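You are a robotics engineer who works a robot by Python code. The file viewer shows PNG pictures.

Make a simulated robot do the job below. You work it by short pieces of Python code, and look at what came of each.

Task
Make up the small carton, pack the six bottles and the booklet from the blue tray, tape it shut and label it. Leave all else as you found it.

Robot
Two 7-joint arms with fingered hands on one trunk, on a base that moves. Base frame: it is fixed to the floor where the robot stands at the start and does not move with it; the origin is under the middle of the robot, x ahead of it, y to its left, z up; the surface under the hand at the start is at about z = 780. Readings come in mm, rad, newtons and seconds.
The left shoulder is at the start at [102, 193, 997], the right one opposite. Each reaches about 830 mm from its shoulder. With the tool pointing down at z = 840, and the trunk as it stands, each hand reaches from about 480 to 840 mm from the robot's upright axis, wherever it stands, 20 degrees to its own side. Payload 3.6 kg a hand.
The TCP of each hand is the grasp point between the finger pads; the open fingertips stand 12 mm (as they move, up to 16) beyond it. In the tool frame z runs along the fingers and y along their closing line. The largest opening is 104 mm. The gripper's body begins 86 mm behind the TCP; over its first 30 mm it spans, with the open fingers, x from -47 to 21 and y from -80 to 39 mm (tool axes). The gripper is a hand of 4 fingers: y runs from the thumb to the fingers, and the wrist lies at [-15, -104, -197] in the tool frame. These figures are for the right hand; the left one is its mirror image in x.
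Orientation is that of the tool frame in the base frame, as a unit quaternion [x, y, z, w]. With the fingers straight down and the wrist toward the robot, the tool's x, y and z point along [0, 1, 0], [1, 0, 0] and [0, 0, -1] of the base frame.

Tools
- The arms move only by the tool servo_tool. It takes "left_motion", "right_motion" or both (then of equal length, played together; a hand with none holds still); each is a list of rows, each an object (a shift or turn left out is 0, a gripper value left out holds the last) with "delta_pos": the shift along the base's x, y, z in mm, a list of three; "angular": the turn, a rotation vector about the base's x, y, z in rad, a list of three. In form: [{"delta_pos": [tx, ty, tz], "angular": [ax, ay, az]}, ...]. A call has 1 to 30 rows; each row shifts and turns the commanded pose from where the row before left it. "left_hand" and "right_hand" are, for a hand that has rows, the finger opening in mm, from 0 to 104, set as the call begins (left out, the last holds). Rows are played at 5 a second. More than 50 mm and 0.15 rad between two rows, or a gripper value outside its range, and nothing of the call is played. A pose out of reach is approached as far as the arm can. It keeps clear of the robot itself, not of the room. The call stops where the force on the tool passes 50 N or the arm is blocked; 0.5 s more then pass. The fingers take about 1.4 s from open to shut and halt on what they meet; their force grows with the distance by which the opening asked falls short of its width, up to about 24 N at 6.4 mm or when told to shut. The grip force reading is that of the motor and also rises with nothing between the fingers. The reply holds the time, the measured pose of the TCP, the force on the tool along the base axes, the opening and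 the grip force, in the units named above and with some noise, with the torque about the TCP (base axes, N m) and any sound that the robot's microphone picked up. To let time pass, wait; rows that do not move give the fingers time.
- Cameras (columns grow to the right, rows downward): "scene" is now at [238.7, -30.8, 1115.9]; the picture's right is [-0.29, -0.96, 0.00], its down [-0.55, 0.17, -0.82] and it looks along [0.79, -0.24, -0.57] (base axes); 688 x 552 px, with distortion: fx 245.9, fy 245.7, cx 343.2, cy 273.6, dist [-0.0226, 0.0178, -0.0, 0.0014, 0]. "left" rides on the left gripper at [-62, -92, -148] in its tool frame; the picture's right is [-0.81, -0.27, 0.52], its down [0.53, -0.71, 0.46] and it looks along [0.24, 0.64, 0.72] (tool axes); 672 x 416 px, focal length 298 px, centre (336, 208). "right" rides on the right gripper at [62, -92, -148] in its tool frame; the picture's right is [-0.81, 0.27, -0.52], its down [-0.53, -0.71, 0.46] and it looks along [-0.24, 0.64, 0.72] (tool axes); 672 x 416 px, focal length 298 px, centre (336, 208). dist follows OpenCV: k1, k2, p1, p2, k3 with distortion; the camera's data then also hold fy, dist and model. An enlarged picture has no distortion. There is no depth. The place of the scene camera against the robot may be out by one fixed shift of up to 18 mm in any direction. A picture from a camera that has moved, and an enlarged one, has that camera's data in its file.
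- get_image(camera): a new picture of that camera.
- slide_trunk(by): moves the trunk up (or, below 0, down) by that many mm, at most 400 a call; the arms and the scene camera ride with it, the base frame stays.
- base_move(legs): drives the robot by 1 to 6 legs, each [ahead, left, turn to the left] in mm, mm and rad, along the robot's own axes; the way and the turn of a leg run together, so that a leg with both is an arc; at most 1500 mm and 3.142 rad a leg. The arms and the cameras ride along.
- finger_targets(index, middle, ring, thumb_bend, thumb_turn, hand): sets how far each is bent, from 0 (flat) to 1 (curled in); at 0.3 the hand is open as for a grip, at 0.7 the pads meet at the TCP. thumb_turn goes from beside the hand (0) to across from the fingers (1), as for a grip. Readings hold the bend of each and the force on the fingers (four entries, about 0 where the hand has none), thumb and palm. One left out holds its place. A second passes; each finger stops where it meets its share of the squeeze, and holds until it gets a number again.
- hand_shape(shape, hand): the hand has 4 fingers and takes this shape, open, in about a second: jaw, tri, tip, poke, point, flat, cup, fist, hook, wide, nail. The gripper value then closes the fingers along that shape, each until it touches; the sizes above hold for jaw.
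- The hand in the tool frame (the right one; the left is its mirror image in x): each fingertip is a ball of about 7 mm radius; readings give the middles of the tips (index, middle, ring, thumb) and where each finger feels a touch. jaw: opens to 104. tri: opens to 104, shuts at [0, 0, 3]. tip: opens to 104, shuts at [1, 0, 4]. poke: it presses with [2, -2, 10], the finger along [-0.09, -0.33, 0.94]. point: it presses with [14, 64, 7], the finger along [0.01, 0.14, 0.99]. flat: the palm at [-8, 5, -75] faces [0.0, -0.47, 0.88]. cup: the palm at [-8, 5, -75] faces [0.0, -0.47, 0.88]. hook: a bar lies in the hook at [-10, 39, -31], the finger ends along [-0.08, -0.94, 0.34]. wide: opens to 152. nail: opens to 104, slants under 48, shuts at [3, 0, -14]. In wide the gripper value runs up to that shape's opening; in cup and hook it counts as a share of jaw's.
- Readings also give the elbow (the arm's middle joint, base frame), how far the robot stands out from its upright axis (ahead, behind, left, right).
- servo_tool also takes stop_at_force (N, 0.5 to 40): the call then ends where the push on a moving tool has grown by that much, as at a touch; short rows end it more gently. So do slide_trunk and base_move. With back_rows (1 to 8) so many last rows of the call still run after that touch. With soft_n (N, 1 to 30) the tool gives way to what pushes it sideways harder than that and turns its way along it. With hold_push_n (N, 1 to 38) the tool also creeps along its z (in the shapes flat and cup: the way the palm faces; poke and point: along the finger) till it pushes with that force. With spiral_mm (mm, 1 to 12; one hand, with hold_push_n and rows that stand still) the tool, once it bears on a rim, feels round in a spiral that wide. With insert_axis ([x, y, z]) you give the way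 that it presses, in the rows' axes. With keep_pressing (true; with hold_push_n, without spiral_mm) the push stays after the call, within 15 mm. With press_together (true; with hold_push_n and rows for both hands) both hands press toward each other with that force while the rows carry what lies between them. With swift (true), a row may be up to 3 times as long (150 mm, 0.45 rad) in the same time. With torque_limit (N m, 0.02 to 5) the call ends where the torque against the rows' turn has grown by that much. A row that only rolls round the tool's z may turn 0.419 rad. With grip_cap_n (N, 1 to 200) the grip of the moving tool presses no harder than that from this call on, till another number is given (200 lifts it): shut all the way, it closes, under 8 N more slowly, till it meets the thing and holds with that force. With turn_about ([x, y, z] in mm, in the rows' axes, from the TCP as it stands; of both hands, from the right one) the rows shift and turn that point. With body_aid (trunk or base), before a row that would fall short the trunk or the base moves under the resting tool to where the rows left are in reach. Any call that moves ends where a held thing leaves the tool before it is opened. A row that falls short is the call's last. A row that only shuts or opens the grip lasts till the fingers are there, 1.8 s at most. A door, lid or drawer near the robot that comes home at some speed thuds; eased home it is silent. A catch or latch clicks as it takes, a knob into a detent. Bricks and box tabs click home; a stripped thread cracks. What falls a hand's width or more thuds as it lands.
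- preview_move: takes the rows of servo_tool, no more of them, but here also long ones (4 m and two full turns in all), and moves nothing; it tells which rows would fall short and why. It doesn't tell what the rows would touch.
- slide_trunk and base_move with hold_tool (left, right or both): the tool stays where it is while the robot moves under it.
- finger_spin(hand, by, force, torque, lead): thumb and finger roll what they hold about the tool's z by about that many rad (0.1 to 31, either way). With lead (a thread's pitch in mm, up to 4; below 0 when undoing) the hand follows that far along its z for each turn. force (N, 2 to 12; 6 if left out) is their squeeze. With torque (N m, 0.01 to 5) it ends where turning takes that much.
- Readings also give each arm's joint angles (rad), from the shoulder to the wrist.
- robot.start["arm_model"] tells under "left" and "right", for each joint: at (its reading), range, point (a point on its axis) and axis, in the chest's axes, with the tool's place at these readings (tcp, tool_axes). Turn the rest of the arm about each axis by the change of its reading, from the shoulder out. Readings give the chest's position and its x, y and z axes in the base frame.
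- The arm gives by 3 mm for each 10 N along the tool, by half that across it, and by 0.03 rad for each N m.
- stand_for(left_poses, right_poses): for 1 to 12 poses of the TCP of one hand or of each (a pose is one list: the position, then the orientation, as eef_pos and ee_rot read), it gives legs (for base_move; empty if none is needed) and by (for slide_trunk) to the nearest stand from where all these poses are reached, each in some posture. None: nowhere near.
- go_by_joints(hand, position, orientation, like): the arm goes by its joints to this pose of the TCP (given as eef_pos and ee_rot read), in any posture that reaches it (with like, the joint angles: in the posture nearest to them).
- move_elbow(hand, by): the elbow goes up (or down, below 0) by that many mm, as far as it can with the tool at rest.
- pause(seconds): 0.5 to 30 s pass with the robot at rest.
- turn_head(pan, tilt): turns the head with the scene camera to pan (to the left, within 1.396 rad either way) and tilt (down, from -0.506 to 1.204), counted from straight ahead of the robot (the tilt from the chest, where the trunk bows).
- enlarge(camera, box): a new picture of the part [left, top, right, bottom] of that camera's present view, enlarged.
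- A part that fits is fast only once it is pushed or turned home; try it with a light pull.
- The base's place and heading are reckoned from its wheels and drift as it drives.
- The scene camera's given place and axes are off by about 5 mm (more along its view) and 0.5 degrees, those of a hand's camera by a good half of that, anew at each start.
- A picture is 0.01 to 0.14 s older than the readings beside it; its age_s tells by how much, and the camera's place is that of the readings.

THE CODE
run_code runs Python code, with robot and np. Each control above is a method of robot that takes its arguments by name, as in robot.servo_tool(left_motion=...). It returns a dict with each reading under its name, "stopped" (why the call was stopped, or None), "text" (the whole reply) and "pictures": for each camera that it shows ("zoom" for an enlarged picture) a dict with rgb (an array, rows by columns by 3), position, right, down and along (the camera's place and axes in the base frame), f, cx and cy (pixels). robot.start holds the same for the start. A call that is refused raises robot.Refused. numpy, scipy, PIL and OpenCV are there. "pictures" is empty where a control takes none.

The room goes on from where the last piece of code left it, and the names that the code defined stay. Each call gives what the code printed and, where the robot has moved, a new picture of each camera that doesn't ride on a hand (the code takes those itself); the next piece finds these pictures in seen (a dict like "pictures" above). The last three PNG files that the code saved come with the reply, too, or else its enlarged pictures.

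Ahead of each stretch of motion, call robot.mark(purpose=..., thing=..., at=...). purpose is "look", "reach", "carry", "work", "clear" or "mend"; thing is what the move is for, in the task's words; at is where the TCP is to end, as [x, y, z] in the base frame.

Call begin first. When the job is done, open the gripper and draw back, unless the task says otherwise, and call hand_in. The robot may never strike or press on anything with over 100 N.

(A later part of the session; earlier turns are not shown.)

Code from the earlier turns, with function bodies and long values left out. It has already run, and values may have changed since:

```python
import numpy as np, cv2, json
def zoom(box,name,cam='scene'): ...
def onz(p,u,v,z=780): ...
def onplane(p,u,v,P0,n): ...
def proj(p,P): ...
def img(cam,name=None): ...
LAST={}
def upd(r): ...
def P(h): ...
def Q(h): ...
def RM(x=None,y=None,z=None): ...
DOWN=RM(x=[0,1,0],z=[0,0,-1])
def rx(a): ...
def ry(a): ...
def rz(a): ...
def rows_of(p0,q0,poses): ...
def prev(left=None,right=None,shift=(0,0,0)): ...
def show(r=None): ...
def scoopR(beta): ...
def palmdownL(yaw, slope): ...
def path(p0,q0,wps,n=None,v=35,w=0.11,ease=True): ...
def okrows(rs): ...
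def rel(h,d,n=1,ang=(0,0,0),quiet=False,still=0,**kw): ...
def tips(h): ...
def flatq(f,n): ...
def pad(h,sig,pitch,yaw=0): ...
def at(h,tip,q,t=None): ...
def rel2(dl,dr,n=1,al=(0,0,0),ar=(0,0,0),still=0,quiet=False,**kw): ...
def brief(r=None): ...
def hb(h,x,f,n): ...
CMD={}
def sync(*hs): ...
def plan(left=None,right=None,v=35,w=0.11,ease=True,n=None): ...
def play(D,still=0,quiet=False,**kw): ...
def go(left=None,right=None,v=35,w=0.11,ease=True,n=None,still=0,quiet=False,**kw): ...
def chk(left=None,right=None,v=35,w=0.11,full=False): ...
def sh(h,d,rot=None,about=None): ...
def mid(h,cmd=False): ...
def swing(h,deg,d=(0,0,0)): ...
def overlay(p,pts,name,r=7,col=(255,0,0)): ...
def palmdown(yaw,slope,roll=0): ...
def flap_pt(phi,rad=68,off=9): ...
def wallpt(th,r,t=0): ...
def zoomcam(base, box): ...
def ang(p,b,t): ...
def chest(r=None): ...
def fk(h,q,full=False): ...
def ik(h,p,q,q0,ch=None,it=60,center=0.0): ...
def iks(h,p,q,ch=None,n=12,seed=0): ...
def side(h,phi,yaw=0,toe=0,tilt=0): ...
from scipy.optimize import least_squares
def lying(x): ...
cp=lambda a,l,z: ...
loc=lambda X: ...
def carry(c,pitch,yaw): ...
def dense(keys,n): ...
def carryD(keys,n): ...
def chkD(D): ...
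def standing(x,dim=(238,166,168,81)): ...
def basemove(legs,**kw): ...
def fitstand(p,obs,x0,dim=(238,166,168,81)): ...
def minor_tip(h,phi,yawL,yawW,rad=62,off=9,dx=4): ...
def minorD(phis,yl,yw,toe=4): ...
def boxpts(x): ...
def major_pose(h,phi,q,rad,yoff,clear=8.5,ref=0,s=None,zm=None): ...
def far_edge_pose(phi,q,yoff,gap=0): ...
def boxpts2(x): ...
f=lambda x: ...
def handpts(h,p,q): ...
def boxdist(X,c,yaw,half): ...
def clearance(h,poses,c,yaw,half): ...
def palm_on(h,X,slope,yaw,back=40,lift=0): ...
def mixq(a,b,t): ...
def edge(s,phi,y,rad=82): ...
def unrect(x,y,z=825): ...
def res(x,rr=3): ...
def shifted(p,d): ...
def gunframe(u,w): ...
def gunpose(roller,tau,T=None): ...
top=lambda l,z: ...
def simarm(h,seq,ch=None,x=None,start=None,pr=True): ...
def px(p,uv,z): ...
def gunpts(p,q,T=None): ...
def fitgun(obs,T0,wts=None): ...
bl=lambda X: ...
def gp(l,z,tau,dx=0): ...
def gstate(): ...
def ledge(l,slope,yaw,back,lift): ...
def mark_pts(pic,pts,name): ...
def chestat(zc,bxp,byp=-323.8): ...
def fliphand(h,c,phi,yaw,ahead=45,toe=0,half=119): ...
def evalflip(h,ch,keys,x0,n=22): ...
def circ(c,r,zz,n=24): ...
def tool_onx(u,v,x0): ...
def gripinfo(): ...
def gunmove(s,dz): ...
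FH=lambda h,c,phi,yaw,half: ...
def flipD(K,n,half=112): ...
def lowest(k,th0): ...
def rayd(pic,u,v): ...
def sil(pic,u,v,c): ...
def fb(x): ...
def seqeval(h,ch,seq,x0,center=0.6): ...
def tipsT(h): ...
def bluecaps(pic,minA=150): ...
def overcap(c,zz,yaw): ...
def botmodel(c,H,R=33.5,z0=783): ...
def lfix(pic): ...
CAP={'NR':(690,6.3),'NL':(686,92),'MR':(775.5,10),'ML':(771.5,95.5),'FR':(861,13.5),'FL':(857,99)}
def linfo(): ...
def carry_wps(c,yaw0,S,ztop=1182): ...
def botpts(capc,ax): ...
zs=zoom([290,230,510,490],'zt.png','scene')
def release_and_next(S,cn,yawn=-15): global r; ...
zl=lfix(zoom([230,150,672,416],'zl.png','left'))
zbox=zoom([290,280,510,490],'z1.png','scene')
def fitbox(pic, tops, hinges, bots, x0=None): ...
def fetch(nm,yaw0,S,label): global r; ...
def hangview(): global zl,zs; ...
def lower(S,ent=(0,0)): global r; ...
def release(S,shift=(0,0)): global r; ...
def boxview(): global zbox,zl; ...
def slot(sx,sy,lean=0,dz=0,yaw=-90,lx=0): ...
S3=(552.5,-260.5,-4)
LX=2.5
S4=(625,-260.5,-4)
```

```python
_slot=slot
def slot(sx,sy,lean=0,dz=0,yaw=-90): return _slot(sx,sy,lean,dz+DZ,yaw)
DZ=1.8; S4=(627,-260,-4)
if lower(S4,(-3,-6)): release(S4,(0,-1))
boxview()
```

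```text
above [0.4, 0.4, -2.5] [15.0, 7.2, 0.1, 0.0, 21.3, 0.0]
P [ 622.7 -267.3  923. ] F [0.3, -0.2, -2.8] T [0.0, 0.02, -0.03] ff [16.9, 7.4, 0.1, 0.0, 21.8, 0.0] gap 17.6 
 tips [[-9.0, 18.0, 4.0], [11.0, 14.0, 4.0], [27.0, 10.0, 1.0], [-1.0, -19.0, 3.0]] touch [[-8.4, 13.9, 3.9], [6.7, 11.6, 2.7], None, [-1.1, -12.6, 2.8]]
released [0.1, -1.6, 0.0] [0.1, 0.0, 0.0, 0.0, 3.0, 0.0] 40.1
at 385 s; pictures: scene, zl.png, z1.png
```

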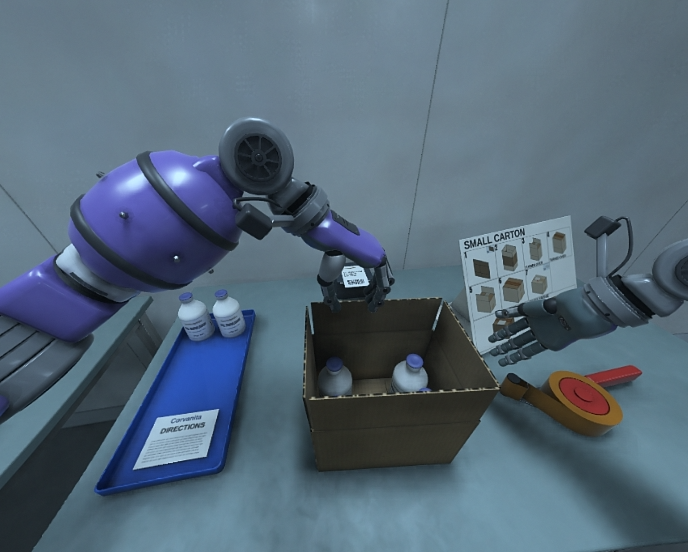

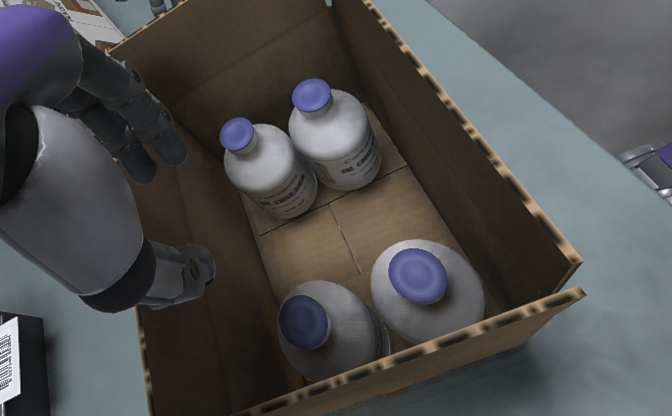

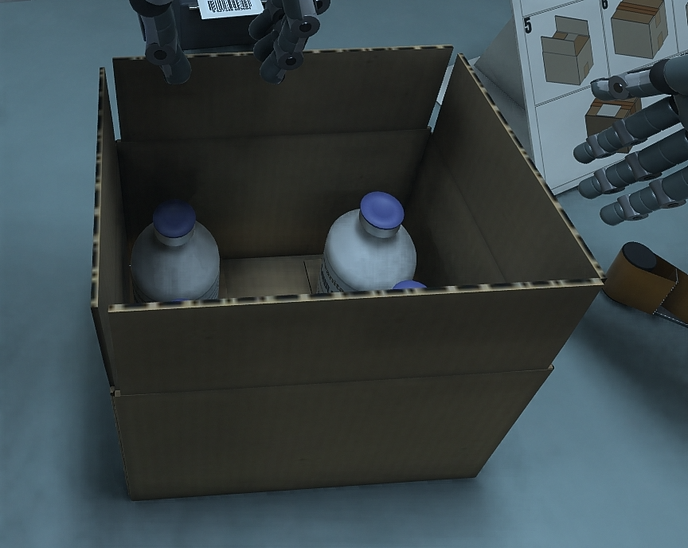

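```python
print('b1',onz(zl,237,133,924).round(1),'b2',onz(zl,311,95,922.5).round(1),'b3',onz(zl,418,275,922.5).round(1),'b4',onz(zl,303,320,924).round(1),onz(zbox,174,217,924).round(1),onz(zbox,382,210,924).round(1))
print([onz(zl,u,v,787).round(1) for u,v in[(259,235),(406,166),(330,205),(359,272)]])
LX=0; DZ=-2.5; S5=(549.5,-333,0)
ok=fetch('FR',-20,S5,'fifth bottle'); hangview()
```

```text
b1 [ 615.1 -405.7  924. ] b2 [ 548.6 -402.8  922.5] b3 [ 550.4 -257.   922.5] b4 [ 623.3 -258.6  924. ] [ 622.  -261.5  924. ] [ 612.8 -408.9  924. ]
[array([ 667.8, -375.4,  787. ]), array([ 508.9, -371.8,  787. ]), array([ 588.5, -370.5,  787. ]), array([ 593.7, -303.8,  787. ])]
True every row is in reach
check rows
P [862.   13.  914.3] F [-0.2, 1.7, 1.1] T [0.0, -0.04, 0.01] ff [10.8, 6.2, 0.0, 0.1, 15.7, 0.0] gap 15.8 
 tips [[-5.0, 17.0, 4.0], [10.0, 11.0, 4.0], [28.0, 8.0, 1.0], [0.0, -21.0, 3.0]] touch [[-4.6, 11.8, 3.9], [7.9, 8.5, 3.9], None, [0.5, -15.3, 2.6]]
P [ 555.4 -331.8 1179.1] F [0.1, -0.4, -2.5] T [0.02, -0.02, -0.01] ff [15.8, 8.5, 0.0, 0.0, 22.2, 0.0] gap 14.6 
 tips [[-5.0, 17.0, 4.0], [10.0, 12.0, 4.0], [28.0, 8.0, 0.0], [2.0, -20.0, 4.0]] touch [[-5.1, 13.6, 4.6], [7.6, 9.1, 3.4], None, [0.3, -13.6, 3.3]]
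at 396 s; pictures: scene, zl.png, zt.png
```

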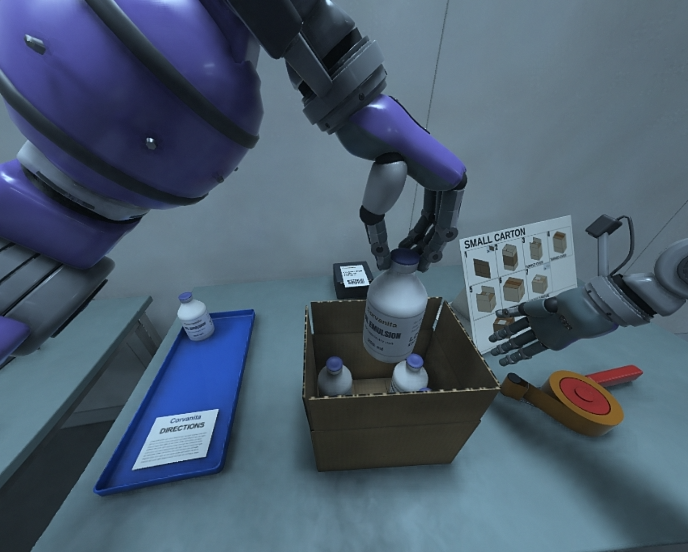

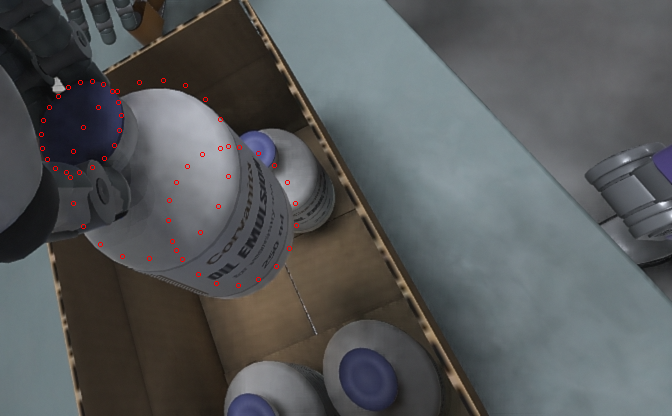

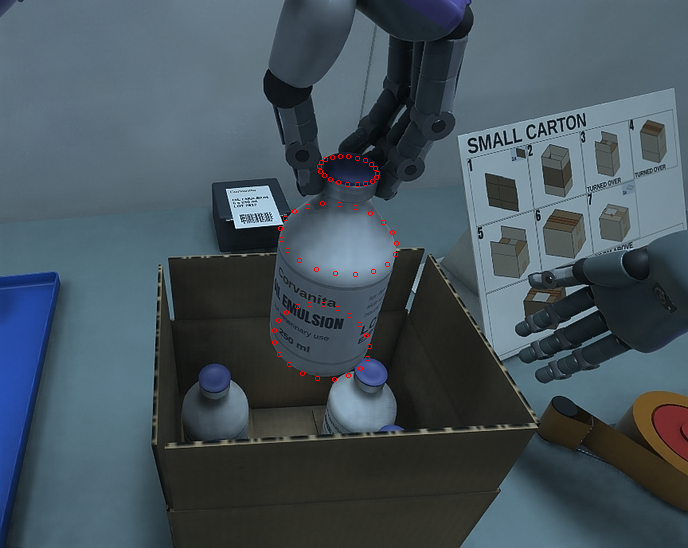

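```python
S5=(549,-334,0)
if lower(S5,(3,0)): release(S5,(0,1))
boxview()
```

```text
above [0.1, 0.5, -2.6] [15.9, 8.5, 0.1, 0.1, 22.0, 0.0]
P [ 548.3 -331.4  917.9] F [-0.8, -0.5, 1.4] T [0.01, 0.03, -0.02] ff [17.3, 9.0, 0.0, 0.0, 21.1, 0.1] gap 15.0 
 tips [[-7.0, 17.0, 4.0], [10.0, 12.0, 4.0], [28.0, 8.0, 0.0], [1.0, -19.0, 3.0]] touch [[-5.5, 13.1, 4.0], [8.0, 7.3, 4.1], None, [0.2, -15.3, 3.7]]
released [-0.1, -0.2, 0.2] [0.0, 0.0, 0.0, 0.0, 0.0, 0.0] 39.7
at 403 s; pictures: scene, zl.png, z1.png
```

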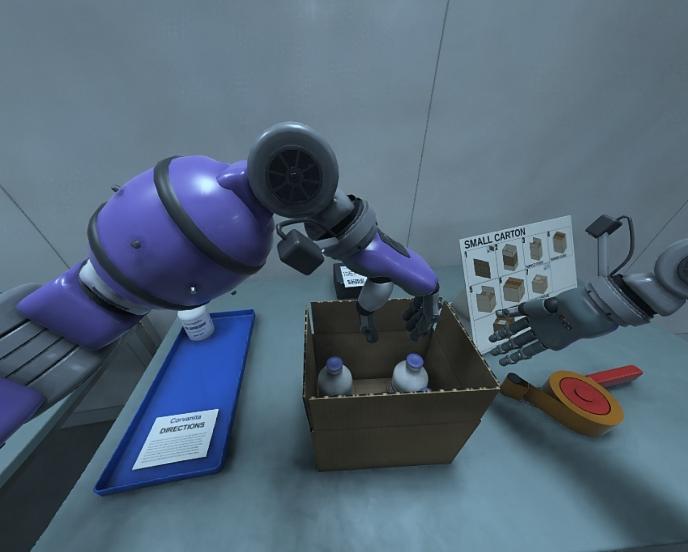

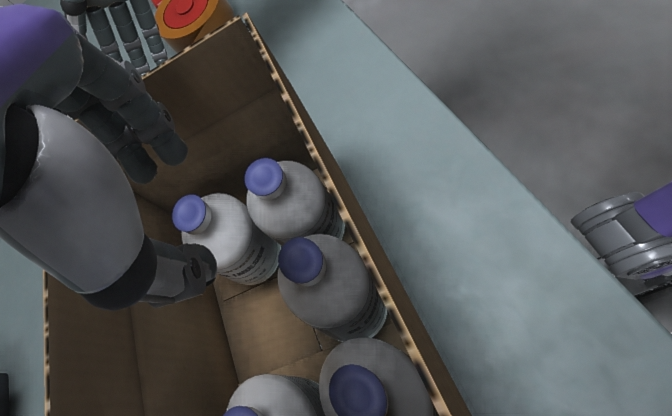

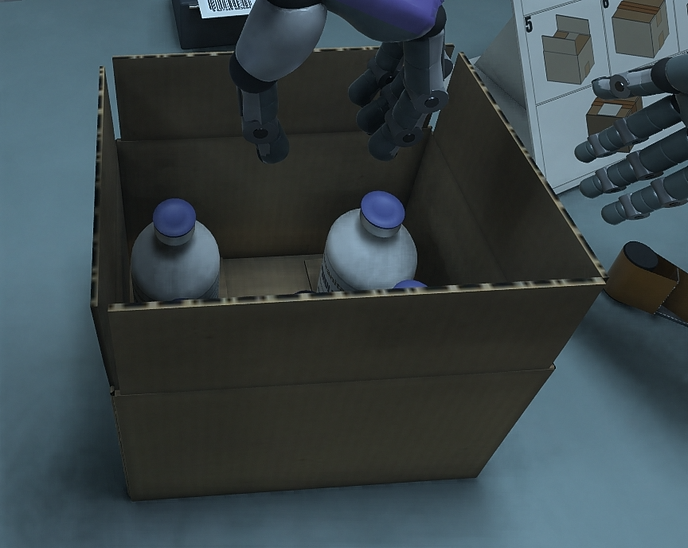

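```python
print('b5',onz(zl,300,260,919.5).round(1),'b1',onz(zl,190,213,924).round(1),'b2',onz(zl,264,176,922.5).round(1))
print('FL scene',onz(seen['scene'],185.5,296,919).round(1))
CAP['FL']=(855,99)
LX=2.5; DZ=-1.5; S6=(623,-333.5,0)
ok=fetch('FL',-20,S6,'sixth bottle'); hangview()
```

```text
b5 [ 548.7 -337.8  919.5] b1 [ 614.3 -405.9  924. ] b2 [ 547.2 -404.4  922.5]
FL scene [856.2  96.3 919. ]
True every row is in reach
check rows
P [857.1  97.  915.5] F [-0.9, 1.1, 0.5] T [-0.04, -0.03, 0.0] ff [11.1, 4.3, 0.1, 0.1, 15.3, 0.0] gap 16.2 
 tips [[-6.0, 15.0, 5.0], [12.0, 13.0, 3.0], [28.0, 9.0, 1.0], [0.0, -22.0, 3.0]] touch [[-4.8, 11.0, 4.5], [9.2, 8.9, 3.6], None, [1.3, -16.7, 3.0]]
P [ 613.9 -331.9 1180.1] F [-0.6, -0.4, -3.4] T [-0.01, 0.02, -0.04] ff [17.0, 8.6, 0.0, 0.0, 21.9, 0.1] gap 14.7 
 tips [[-5.0, 15.0, 5.0], [11.0, 15.0, 4.0], [28.0, 9.0, 1.0], [-0.0, -20.0, 3.0]] touch [[-3.7, 12.4, 5.4], [9.3, 9.8, 4.1], None, [1.7, -15.7, 2.9]]
at 414 s; pictures: scene, zl.png, zt.png
```

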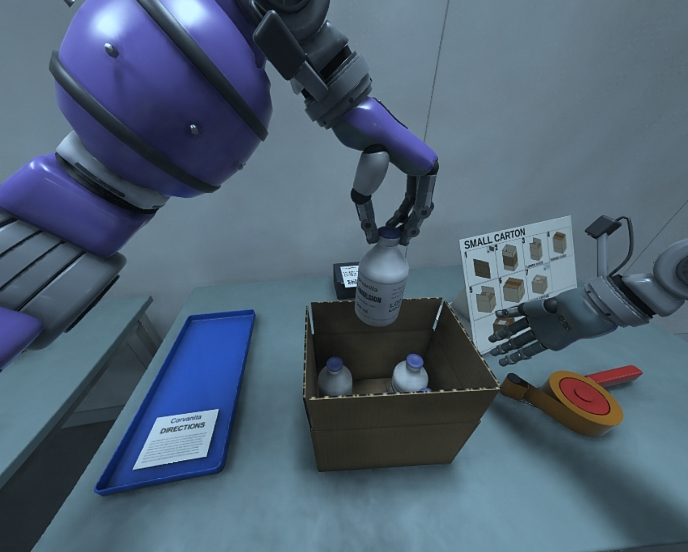

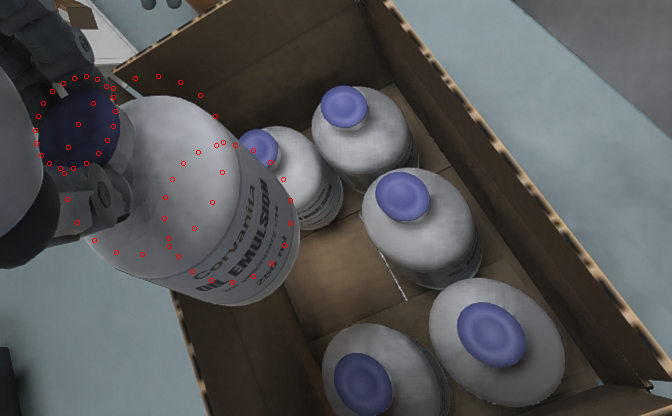

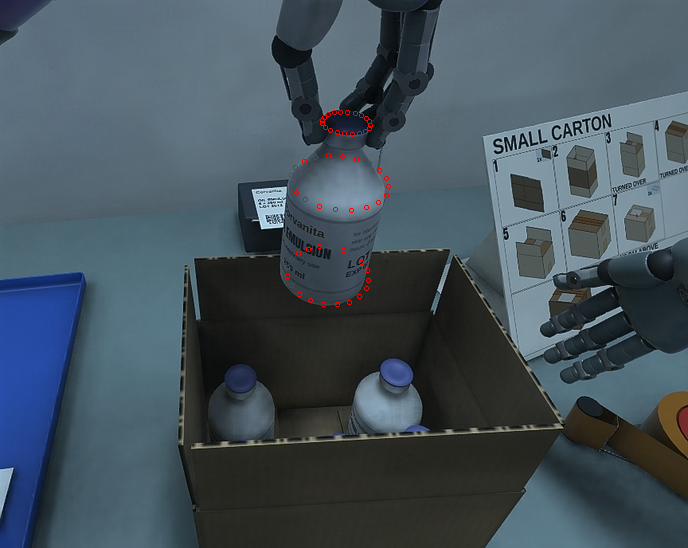

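```python
pt,qt=P('left'),Q('left')
def linedist(pic,u,v,a,ax):
    o,d=rayd(pic,u,v); n=np.cross(d,ax); n/=np.linalg.norm(n); return abs((a-o)@n)
def fh(x):
    cap=pt+qt.apply([x[0],x[1],-4.5]); base=pt+qt.apply([x[2],x[3],131.5]); ax=(cap-base)/np.linalg.norm(cap-base)
    out=[linedist(zl,u,v,cap,ax)-33 for u,v in[(222,122),(270,178),(120,258),(170,286)]]
    for u,v in[(298,240),(284,281),(243,305)]:
        X=onplane(zl,u,v,base+3*ax,ax); out.append(np.linalg.norm(X-base-3*ax)-32.3)
    out+=list((proj(zl,cap)-[82,129])/3)
    out+=[0.5*(linedist(zs,u,v,cap,ax)-33) for u,v in[(287,195),(281,270),(383,200),(368,285)]]
    return out
s=least_squares(fh,[0.5,1,0.5,1]); print(s.x.round(1),s.fun.round(1))
print('b4',onz(zl,363,384,924).round(1),'b5',onz(zl,402,196,919.5).round(1),'b1',onz(zl,257,148,924).round(1))
```

```text
[-2.  -2.4  2.6 -7.3] [-0.7 -2.1 -1.9  0.5  0.6  1.5  1.3 -0.2 -1.3 -1.6 -2.1  1.1  3.6]
b4 [ 622.8 -257.8  924. ] b5 [ 549.4 -336.3  919.5] b1 [ 614.8 -405.5  924. ]
at 414 s; pictures: none, as the robot has not moved
```

```python
LX=1; S6=(624.5,-339.5,2); DZ=-2
if lower(S6,(-2,0)): release(S6,(-1,1.5))
boxview()
```

```text
above [-0.8, 0.2, -2.5] [16.8, 8.5, 0.1, 0.0, 21.9, 0.1]
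P [ 623.2 -333.3  922.3] F [-0.1, -1.7, 2.9] T [0.03, -0.03, 0.03] ff [18.1, 10.5, 0.0, 0.0, 22.5, 0.0] gap 15.2 
 tips [[-5.0, 16.0, 5.0], [11.0, 15.0, 5.0], [28.0, 9.0, 1.0], [0.0, -21.0, 2.0]] touch [[-3.6, 12.1, 5.2], [9.0, 9.8, 3.4], None, [0.3, -15.8, 2.7]]
released [-0.2, -0.2, -0.6] [0.2, 0.1, 0.0, 0.0, 0.0, 0.2] 40.6
at 421 s; pictures: scene, zl.png, z1.png
```

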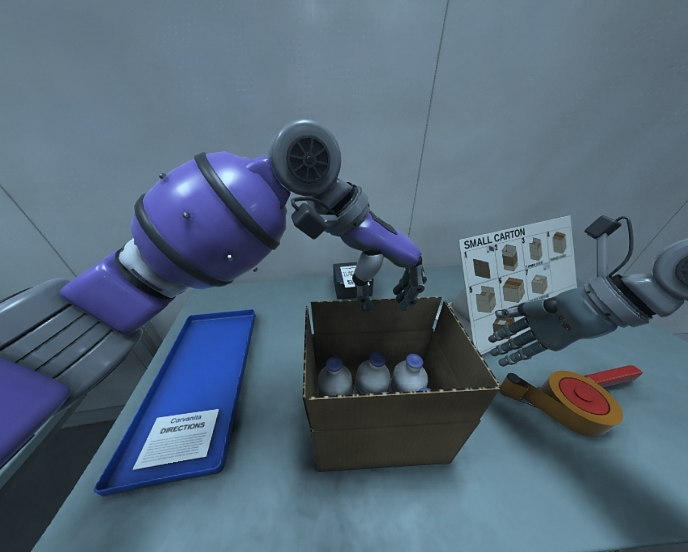

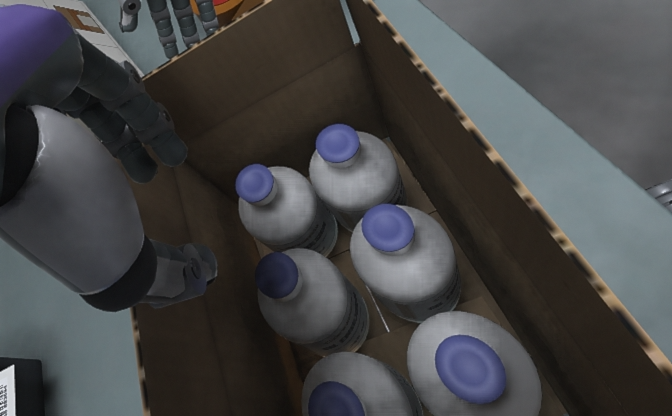

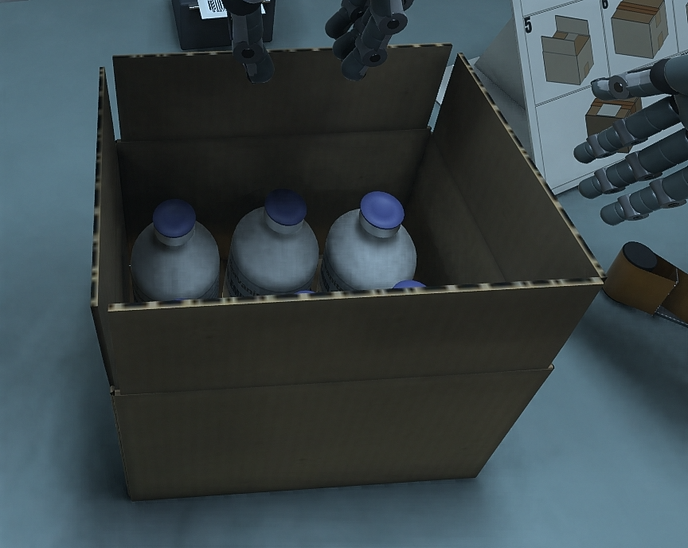

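```python
print([onz(zl,u,v,zz).round(1) for u,v,zz in[(255,184,924),(338,143,922.5),(276,274,923),(388,228,919.5),(470,369,922.5)]])
zb=zoom([90,390,240,500],'zb.png','scene'); zb2=zoom([175,440,225,480],'zb2.png','scene')
```

```text
[array([ 614.7, -403. ,  924. ]), array([ 547.5, -401.4,  922.5]), array([ 625.5, -337.5,  923. ]), array([ 548.6, -335.3,  919.5]), array([ 550.2, -256.4,  922.5])]
at 421 s; pictures: zb.png, zb2.png
```

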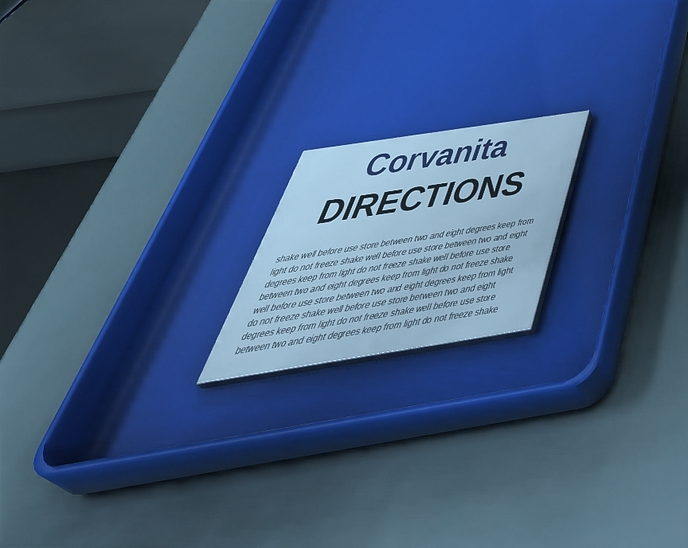

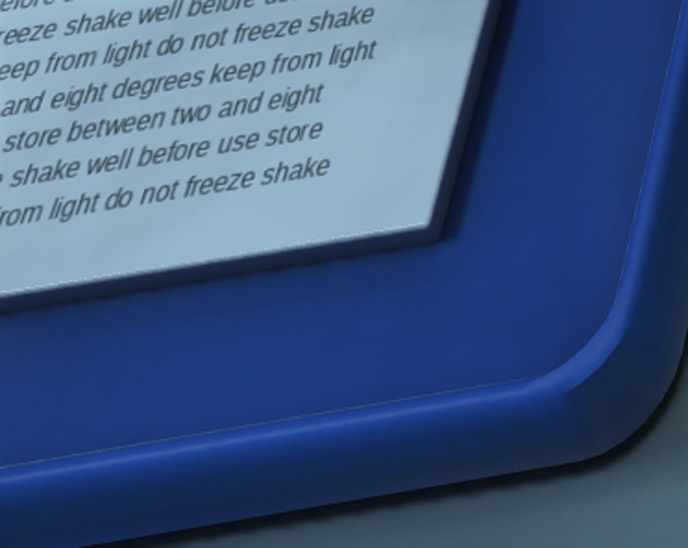

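```python
for zt_ in(786,787,788,789):
    A=onz(zb2,430,225,zt_); o,d=rayd(zb2,439,240); 
    t=np.linalg.lstsq(d[:2,None],(A-o)[:2],rcond=None)[0][0]; print(zt_,A.round(1),'bottom corner z',(o+t*d).round(1))
BK=np.array([onz(zb,u,v,788) for u,v in[(303,151),(589,110),(531,329),(197,383)]]); print(BK.round(1),np.linalg.norm(BK[0]-BK[1]),np.linalg.norm(BK[1]-BK[2]),np.linalg.norm(BK[2]-BK[3]),np.linalg.norm(BK[3]-BK[0]))
print('tray rim inner near',[onz(zb,u,v,800).round(1) for u,v in[(60,465),(300,424),(560,384)]],'outer bottom',[onz(zb,u,v,780).round(1) for u,v in[(85,494),(580,408)]])
print('rim right inner',[onz(zb,u,v,800).round(1) for u,v in[(600,350),(668,30)]],'left',[onz(zb,u,v,800).round(1) for u,v in[(45,455),(280,0)]])
```

```text
786 [548.5 -19.  786. ] bottom corner z [548.3 -18.9 781.6]
787 [548.1 -19.5 787. ] bottom corner z [547.9 -19.3 782.6]
788 [547.7 -19.9 788. ] bottom corner z [547.5 -19.8 783.6]
789 [547.3 -20.3 789. ] bottom corner z [547.1 -20.2 784.6]
[[627.1 104.3 788. ]
 [632.6 -15.6 788. ]
 [547.7 -19.7 788. ]
 [542.5 100.3 788. ]] 120.02188168222436 84.98400540011713 120.09922099191257 84.62428624083375
tray rim inner near [array([517.6, 126.2, 800. ]), array([521.3,  47.8, 800. ]), array([524.1, -41.9, 800. ])] outer bottom [array([514.6, 126.1, 780. ]), array([522.5, -43.9, 780. ])]
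rim right inner [array([533.5, -53.4, 800. ]), array([660.5, -46.3, 800. ])] left [array([521.1, 133.4, 800. ]), array([694.8, 143.5, 800. ])]
at 421 s; pictures: none, as the robot has not moved
```

```python
cK=BK.mean(0); yK=2.4
qk=rz(yK)*DOWN
WL=[overcap([612,-200],1072,-65),(np.array([595,-30,960.]),rz(-15)*DOWN),(np.array([cK[0],cK[1],835.]),qk)]
chk(left=WL,v=35,w=0.12)
robot.mark(purpose="reach",thing="booklet",at=[float(cK[0]),float(cK[1]),794.])
r=go(left=WL,v=35,w=0.12,quiet=True,left_hand=96)
r=upd(robot.hand_shape(shape='tri',hand='left'))
print(tipsT('left').round(1),LAST['left_finger_gap'],P('left'))
zl=lfix(zoom([150,150,600,416],'zl.png','left'))
mark_pts(zl,list(BK)+[np.array(t) for t in tips('left')],'zl.png')
```

```text
17 rows: every row is in reach
[[ -7.7  58.2   3.1]
 [  8.7  58.7   4.4]
 [ 25.2  -7.  -52.3]
 [ -0.3 -59.5   1.6]] 96.2 [588.6  40.9 835.4]
at 426 s; pictures: scene, zl.png
```

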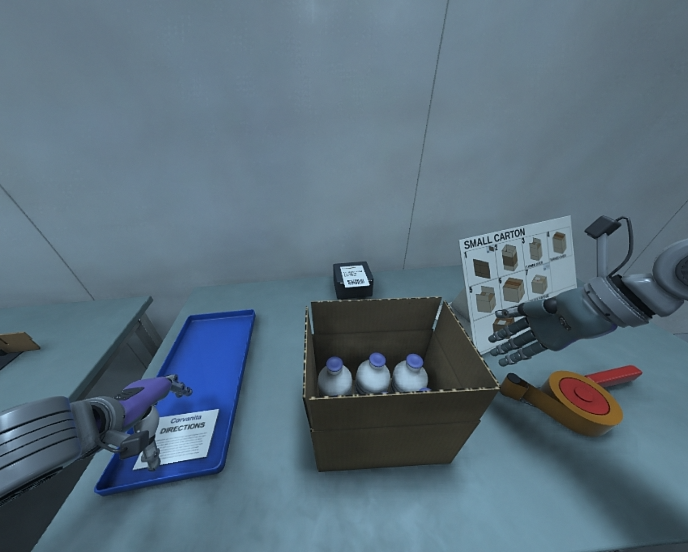

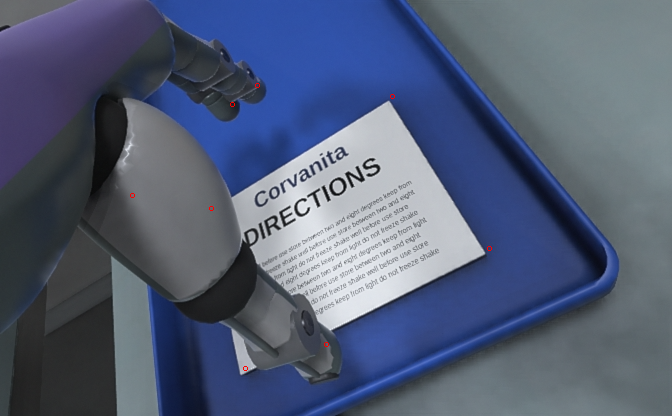

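```python
cs=[onz(zl,u,v,788) for u,v in[(390,100),(485,254),(240,374)]]; print(np.round(cs,1))
cK2=(cs[0]+cs[2])/2; print(cK2)
tp=np.array([[-7.7,51,4.2],[8.7,51,5.5],[-0.3,-51,3.2]]); nrm=np.cross(tp[1]-tp[0],tp[2]-tp[0]); nrm/=np.linalg.norm(nrm); nrm*=np.sign(nrm[2])
from scipy.spatial.transform import Rotation as Rot
Rl=Rot.align_vectors([[0,0,1]],[nrm])[0]; qk2=qk*Rl; print([qk2.apply(t).round(1) for t in tp])
cK3=(cK+cK2)/2; cK3[1]=cK2[1]
pk=lambda zz:(np.array([cK3[0],cK3[1],zz])-qk2.apply([0.1,0,4]),qk2)
robot.mark(purpose="reach",thing="booklet",at=[float(a) for a in pk(790)[0]])
r=go(left=[pk(815),pk(797)],v=10,left_hand=94,quiet=True); print(tipsT('left').round(1),np.round(tips('left'),1),LAST['left_contact_force'])
r=go(left=[pk(786)],n=6,stop_at_force=3,quiet=True); print(np.round(tips('left'),1),LAST['left_contact_force'],LAST['left_finger forces'])
zl=lfix(zoom([150,130,600,396],'zl.png','left'))
```

```text
[[631.6 -13.9 788. ]
 [546.6 -17.3 788. ]
 [541.4 103.5 788. ]]
[586.47  44.8  788.  ]
[array([51.3, -5.2, -4. ]), array([50.6, 11.2, -4. ]), array([-50.9,  -2.1,  -4. ])]
[[ -7.4  53.4   4.2]
 [  8.1  53.3   4.2]
 [ 25.3  -7.  -55. ]
 [  0.4 -55.3   3.1]] [[642.2  41.6 797. ]
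 [641.5  57.  798.1]
 [579.7  67.3 857.4]
 [533.3  44.9 796.8]] [1.0, 0.4, 0.2]
  >> stopped in row 6 (left hand): the force on the tool changed by as much as was asked; the commanded pose now lies on the row's line, as far along as the tool got
[[640.8  40.4 790.6]
 [640.1  55.8 791.7]
 [578.3  66.1 851. ]
 [531.9  43.7 790.4]] [-0.4, 0.6, 1.7] [0.0, 0.0, 0.0, 0.0, 0.7, 0.0]
at 429 s; pictures: scene, zl.png
```

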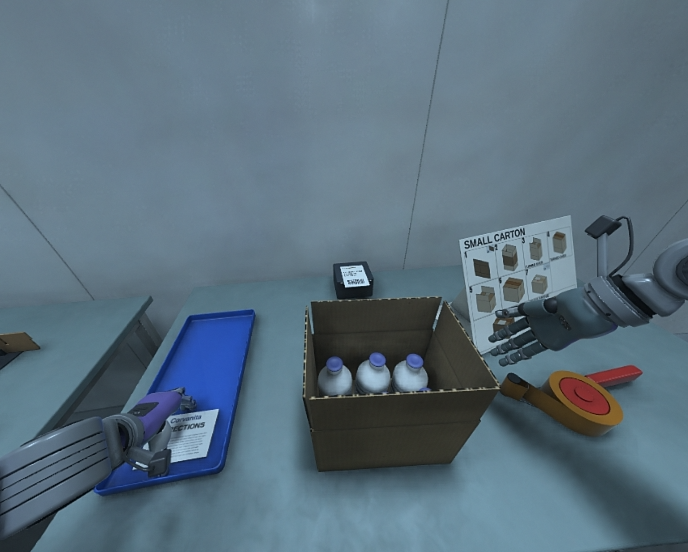

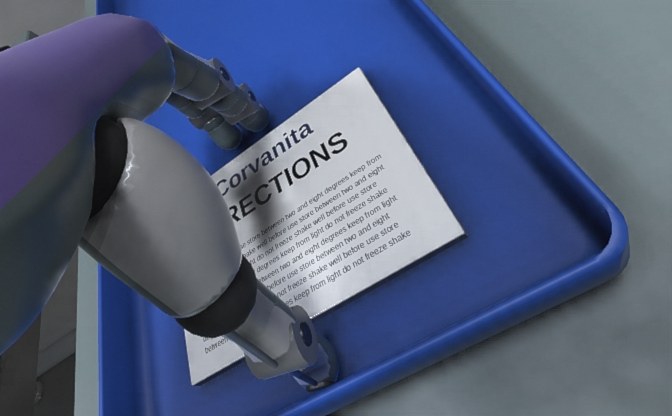

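```python
sync('left'); ctr=np.array([586.4,44.5,790.6]); Rc=rx(-2.5)
pq=(ctr+Rc.apply(P('left')-ctr)+[0.5,0,-0.8],Rc*Q('left'))
r=go(left=[pq],n=2,quiet=True)
robot.mark(purpose="work",thing="booklet, pinch it by its edges",at=[float(a) for a in pq[0]])
r=upd(robot.servo_tool(left_motion=[{}]*7,left_hand=0,grip_cap_n=5,hold_push_n=4)); sync('left')
print(np.round(tips('left'),1)); linfo()
robot.mark(purpose="carry",thing="booklet into the carton",at=[587,-368,932])
r=go(left=[(CMD['left'][0]+[0,0,14],CMD['left'][1])],n=4,ease=False,quiet=True); print(np.round(tips('left'),1)); linfo()
zl=lfix(zoom([150,130,600,396],'zl.png','left')); zb=zoom([90,380,240,490],'zb.png','scene')
```

```text
[[633.8  38.8 792.6]
 [632.3  56.8 792.4]
 [578.3  69.  859.1]
 [538.3  45.9 791.3]]
P [587.6  46.4 795.5] F [-1.0, 0.8, 4.0] T [-0.01, 0.06, -0.07] ff [2.6, 1.9, 0.1, 0.0, 6.6, 0.0] gap 78.6 
 tips [[-10.0, 46.0, 4.0], [8.0, 45.0, 4.0], [25.0, -7.0, -63.0], [1.0, -49.0, 3.0]] touch [[-9.8, 40.4, 7.0], [8.2, 39.5, 7.0], None, [-0.4, -47.4, 6.6]]
  >> stopped in row 4 (left hand): the held thing left the tool; the commanded pose is now the measured one
[[622.3  38.2 799.3]
 [623.2  55.7 800.5]
 [582.4  68.2 867.2]
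 [554.7  44.4 798.9]]
P [588.5  45.4 802.6] F [0.7, -0.1, 0.5] T [-0.02, 0.04, 0.01] ff [0.0, 0.1, 0.0, 0.0, 0.0, 0.1] gap 54.8 
 tips [[-9.0, 33.0, 4.0], [9.0, 35.0, 3.0], [25.0, -4.0, -64.0], [0.0, -34.0, 3.0]] touch None
at 434 s; pictures: scene, zl.png, zb.png
```

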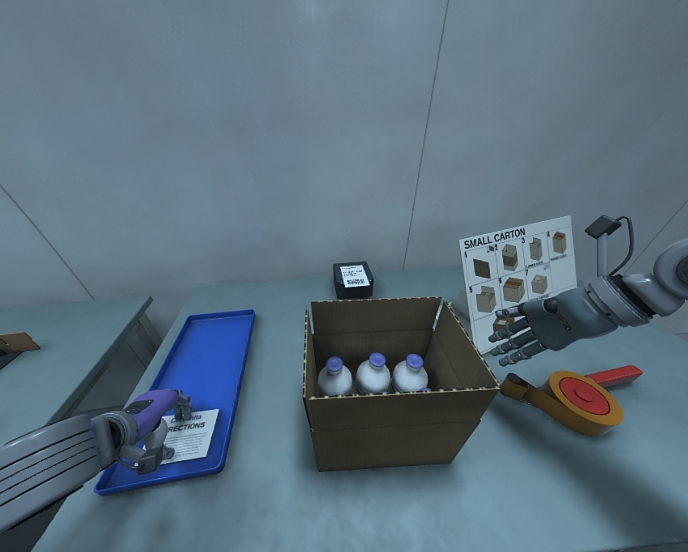

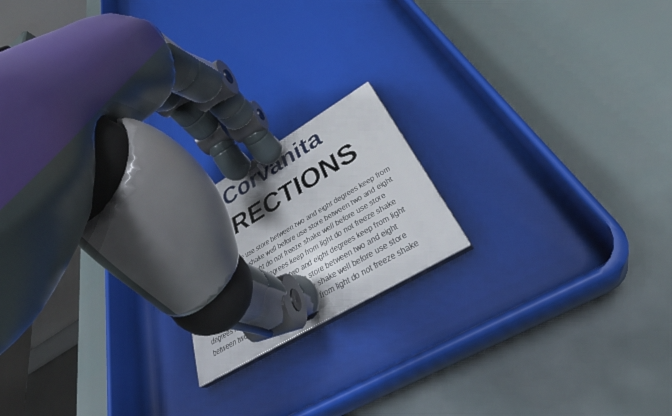

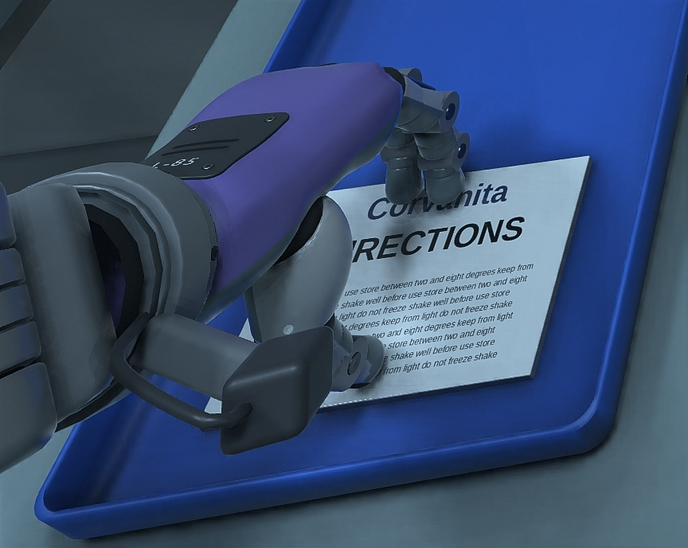

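```python
z1=zoom([270,195,370,257],'z1.png','left'); z2=zoom([305,295,405,357],'z2.png','left'); pr=img('right','r.png')
u,v=proj(seen['scene'],np.array(tips('right')[1])); print(u,v)
z3=zoom([int(u)-15,int(v)-45,int(u)+55,int(v)+25],'z3.png','scene')
```

```text
491.9294219773351 351.46827125845834
at 435 s; pictures: z2.png, r.png, z3.png
```

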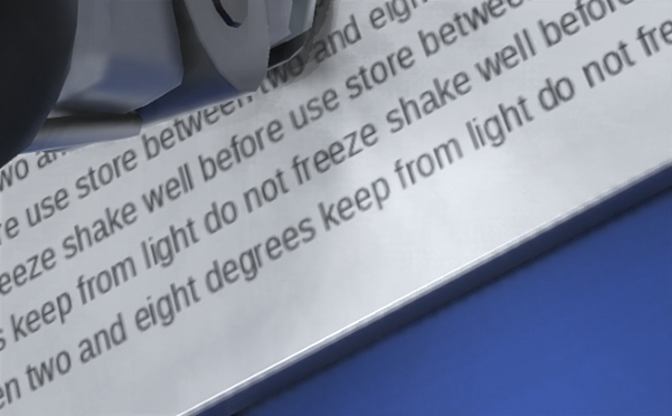

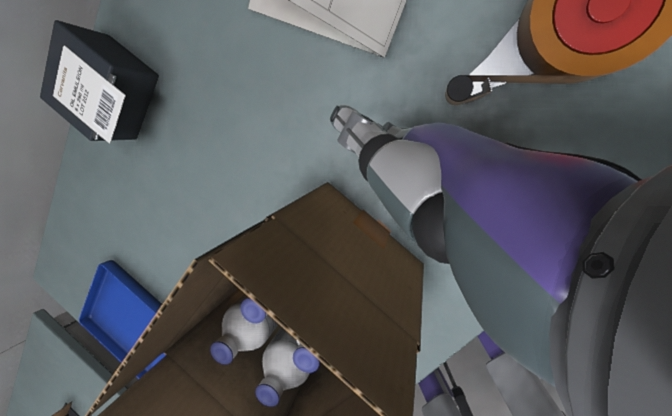

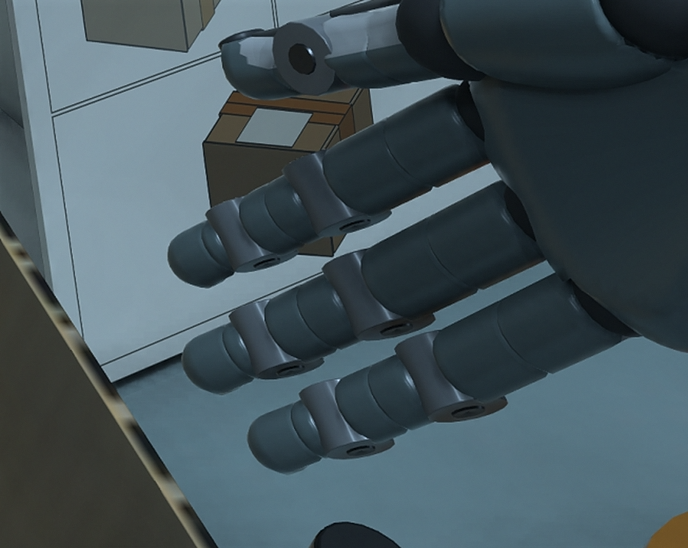

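```python
cs=[onz(zl,u,v,788) for u,v in[(369,82),(472,246),(199,386)]]; print(np.round(cs,1)); cK3=(cs[0]+cs[2])/2; print(cK3)
qk3=rx(-1.5)*qk2
pk=lambda zz:(np.array([cK3[0],cK3[1],zz])-qk3.apply([0.1,-0.5,4]),qk3)
robot.mark(purpose="mend",thing="booklet, pinch it by its edges again",at=[float(a) for a in pk(789)[0]])
sync('left')
r=go(left=[pk(799)],n=1,still=3,left_hand=93,grip_cap_n=200,quiet=True); print(np.round(tips('left'),1))
r=go(left=[pk(790.5)],n=3,quiet=True)
r=upd(robot.servo_tool(left_motion=[{}]*6,hold_push_n=16)); sync('left'); print(np.round(tips('left'),1)); linfo()
```

```text
[[631.2 -14.6 788. ]
 [546.4 -18.2 788. ]
 [542.3 102.8 788. ]]
[586.76  44.14 788.  ]
[[640.7  36.9 797.1]
 [639.2  54.2 799.8]
 [577.5  65.5 858.1]
 [532.5  40.9 797.8]]
[[640.6  36.8 790.2]
 [636.1  54.5 791. ]
 [578.4  65.4 854. ]
 [534.5  42.9 790.6]]
P [587.4  43.9 794.3] F [1.0, -0.5, 16.1] T [0.0, 0.21, 0.03] ff [0.8, 5.8, 0.1, 0.0, 9.4, 0.0] gap 91.8 
 tips [[-9.0, 53.0, 5.0], [9.0, 49.0, 5.0], [25.0, -7.0, -59.0], [1.0, -53.0, 3.0]] touch [[-9.4, 53.0, 11.2], [4.9, 50.9, 12.3], None, [-1.9, -59.4, 8.5]]
at 439 s; pictures: scene
```

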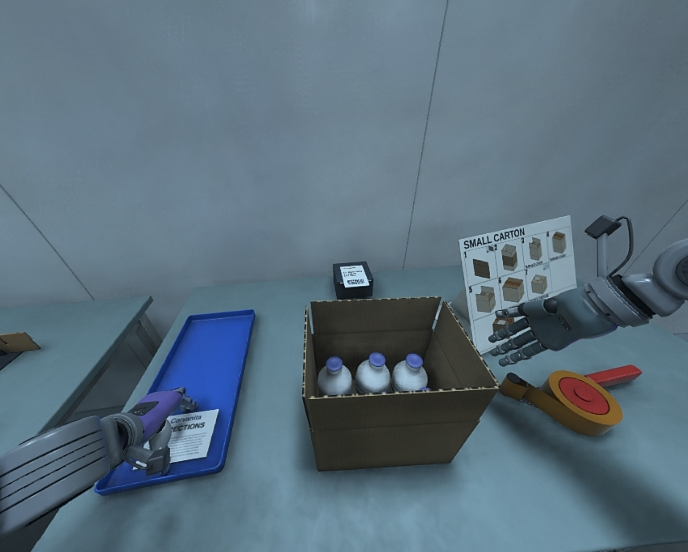

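```python
r=upd(robot.servo_tool(left_motion=[{}]*7,left_hand=0,grip_cap_n=8,hold_push_n=16)); sync('left')
print(np.round(tips('left'),1)); linfo()
z1=zoom([270,185,390,260],'z1.png','left'); z2=zoom([305,300,425,375],'z2.png','left')
```

```text
[[634.7  38.4 788.8]
 [636.2  54.3 792.4]
 [580.1  65.8 860.5]
 [536.5  43.5 790.4]]
P [587.2  43.9 794.7] F [-2.4, -0.7, 16.0] T [-0.02, 0.21, 0.05] ff [2.9, 4.3, 0.0, 0.1, 9.6, 0.1] gap 91.2 
 tips [[-8.0, 47.0, 6.0], [8.0, 49.0, 3.0], [25.0, -5.0, -65.0], [1.0, -51.0, 3.0]] touch [[-7.9, 47.0, 10.9], [5.1, 48.8, 12.3], None, [-2.5, -56.8, 10.5]]
at 441 s; pictures: scene, z1.png, z2.png
```

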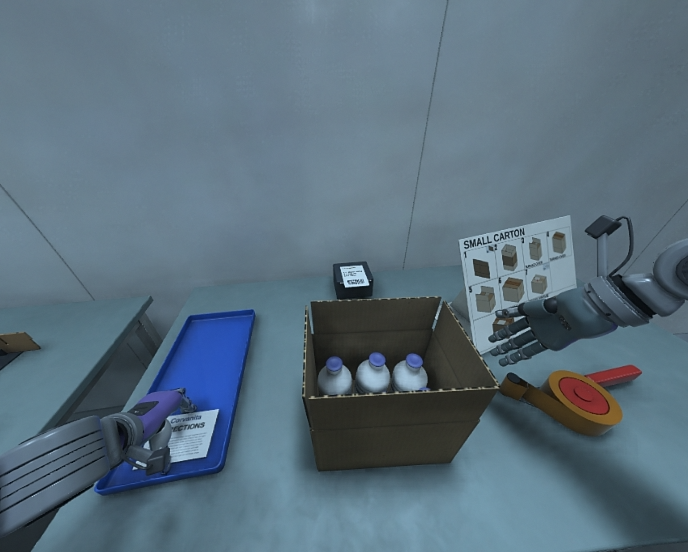

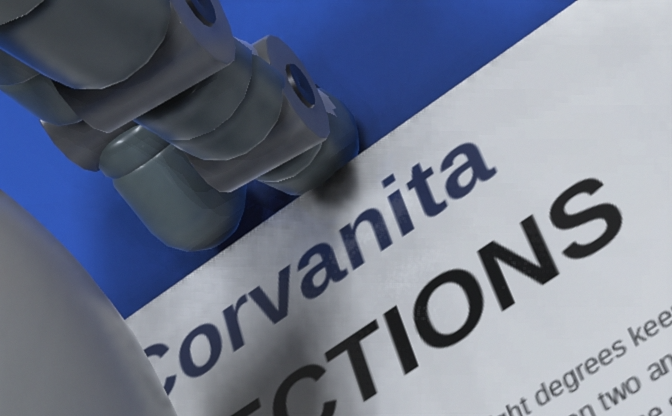

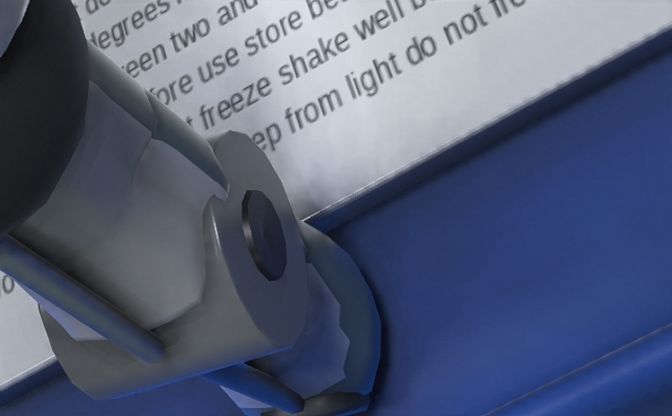

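```python
r=upd(robot.servo_tool(left_motion=[{}]*4,left_hand=0,grip_cap_n=13,hold_push_n=16)); sync('left')
print(np.round(tips('left'),1)); linfo()
z1=zoom([270,185,390,260],'z1.png','left'); z2=zoom([305,300,425,375],'z2.png','left')
```

```text
[[637.   37.4 788.5]
 [635.9  54.3 791.6]
 [582.1  64.3 857.9]
 [539.6  42.6 790.8]]
P [589.6  42.9 794.7] F [0.9, -0.3, 16.1] T [-0.05, 0.41, 0.03] ff [4.9, 1.3, 0.1, 0.0, 13.3, 0.0] gap 88.8 
 tips [[-8.0, 47.0, 6.0], [9.0, 47.0, 4.0], [25.0, -6.0, -62.0], [1.0, -50.0, 3.0]] touch [[-8.7, 44.6, 9.8], [5.6, 45.5, 11.1], None, [-1.8, -53.3, 10.3]]
at 442 s; pictures: scene, z1.png, z2.png
```

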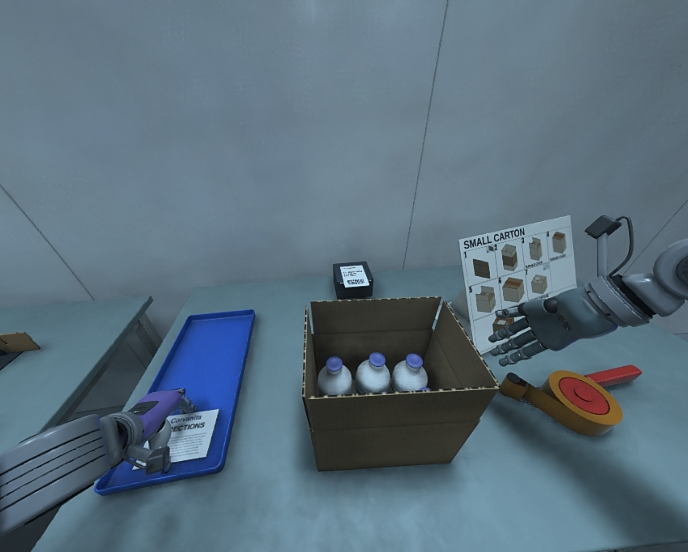

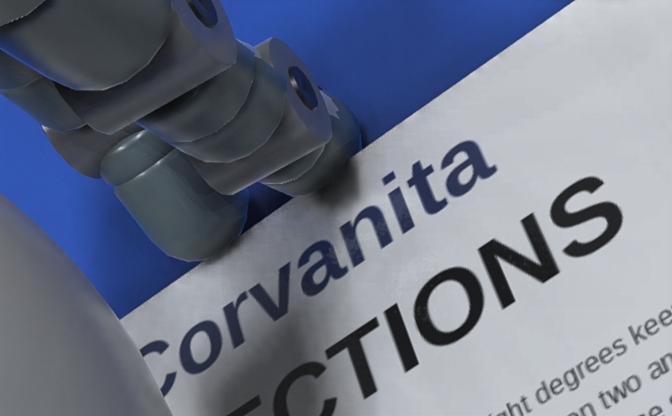

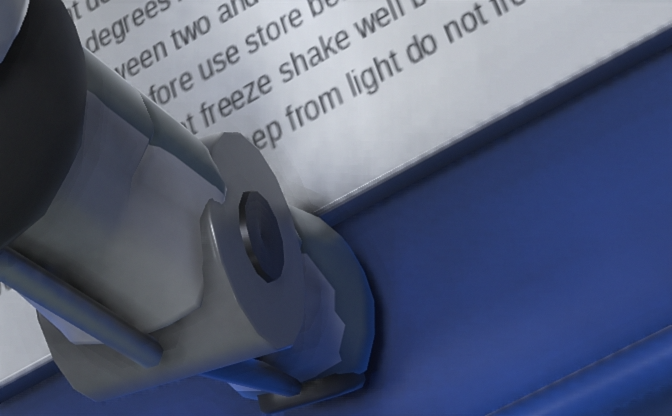

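```python
robot.mark(purpose="carry",thing="booklet into the carton",at=[587,-368,932])
r=go(left=[(CMD['left'][0]+[0,0,22],CMD['left'][1])],n=3,ease=False,quiet=True); print(np.round(tips('left'),1)); linfo()
zl=lfix(zoom([150,130,600,396],'zl.png','left')); zb=zoom([90,380,240,490],'zb.png','scene')
```

```text
>> stopped in row 3 (left hand): the held thing left the tool; the commanded pose is now the measured one
[[631.8  38.7 805.4]
 [625.1  55.3 806. ]
 [577.3  65.8 867.1]
 [544.6  43.3 805.8]]
P [585.8  44.4 809.3] F [0.7, -0.1, 0.2] T [0.01, -0.01, -0.01] ff [0.1, 0.1, 0.1, 0.0, 0.0, 0.0] gap 68.1 
 tips [[-8.0, 46.0, 4.0], [9.0, 40.0, 4.0], [25.0, -7.0, -57.0], [0.0, -41.0, 3.0]] touch None
at 444 s; pictures: scene, zl.png, zb.png
```

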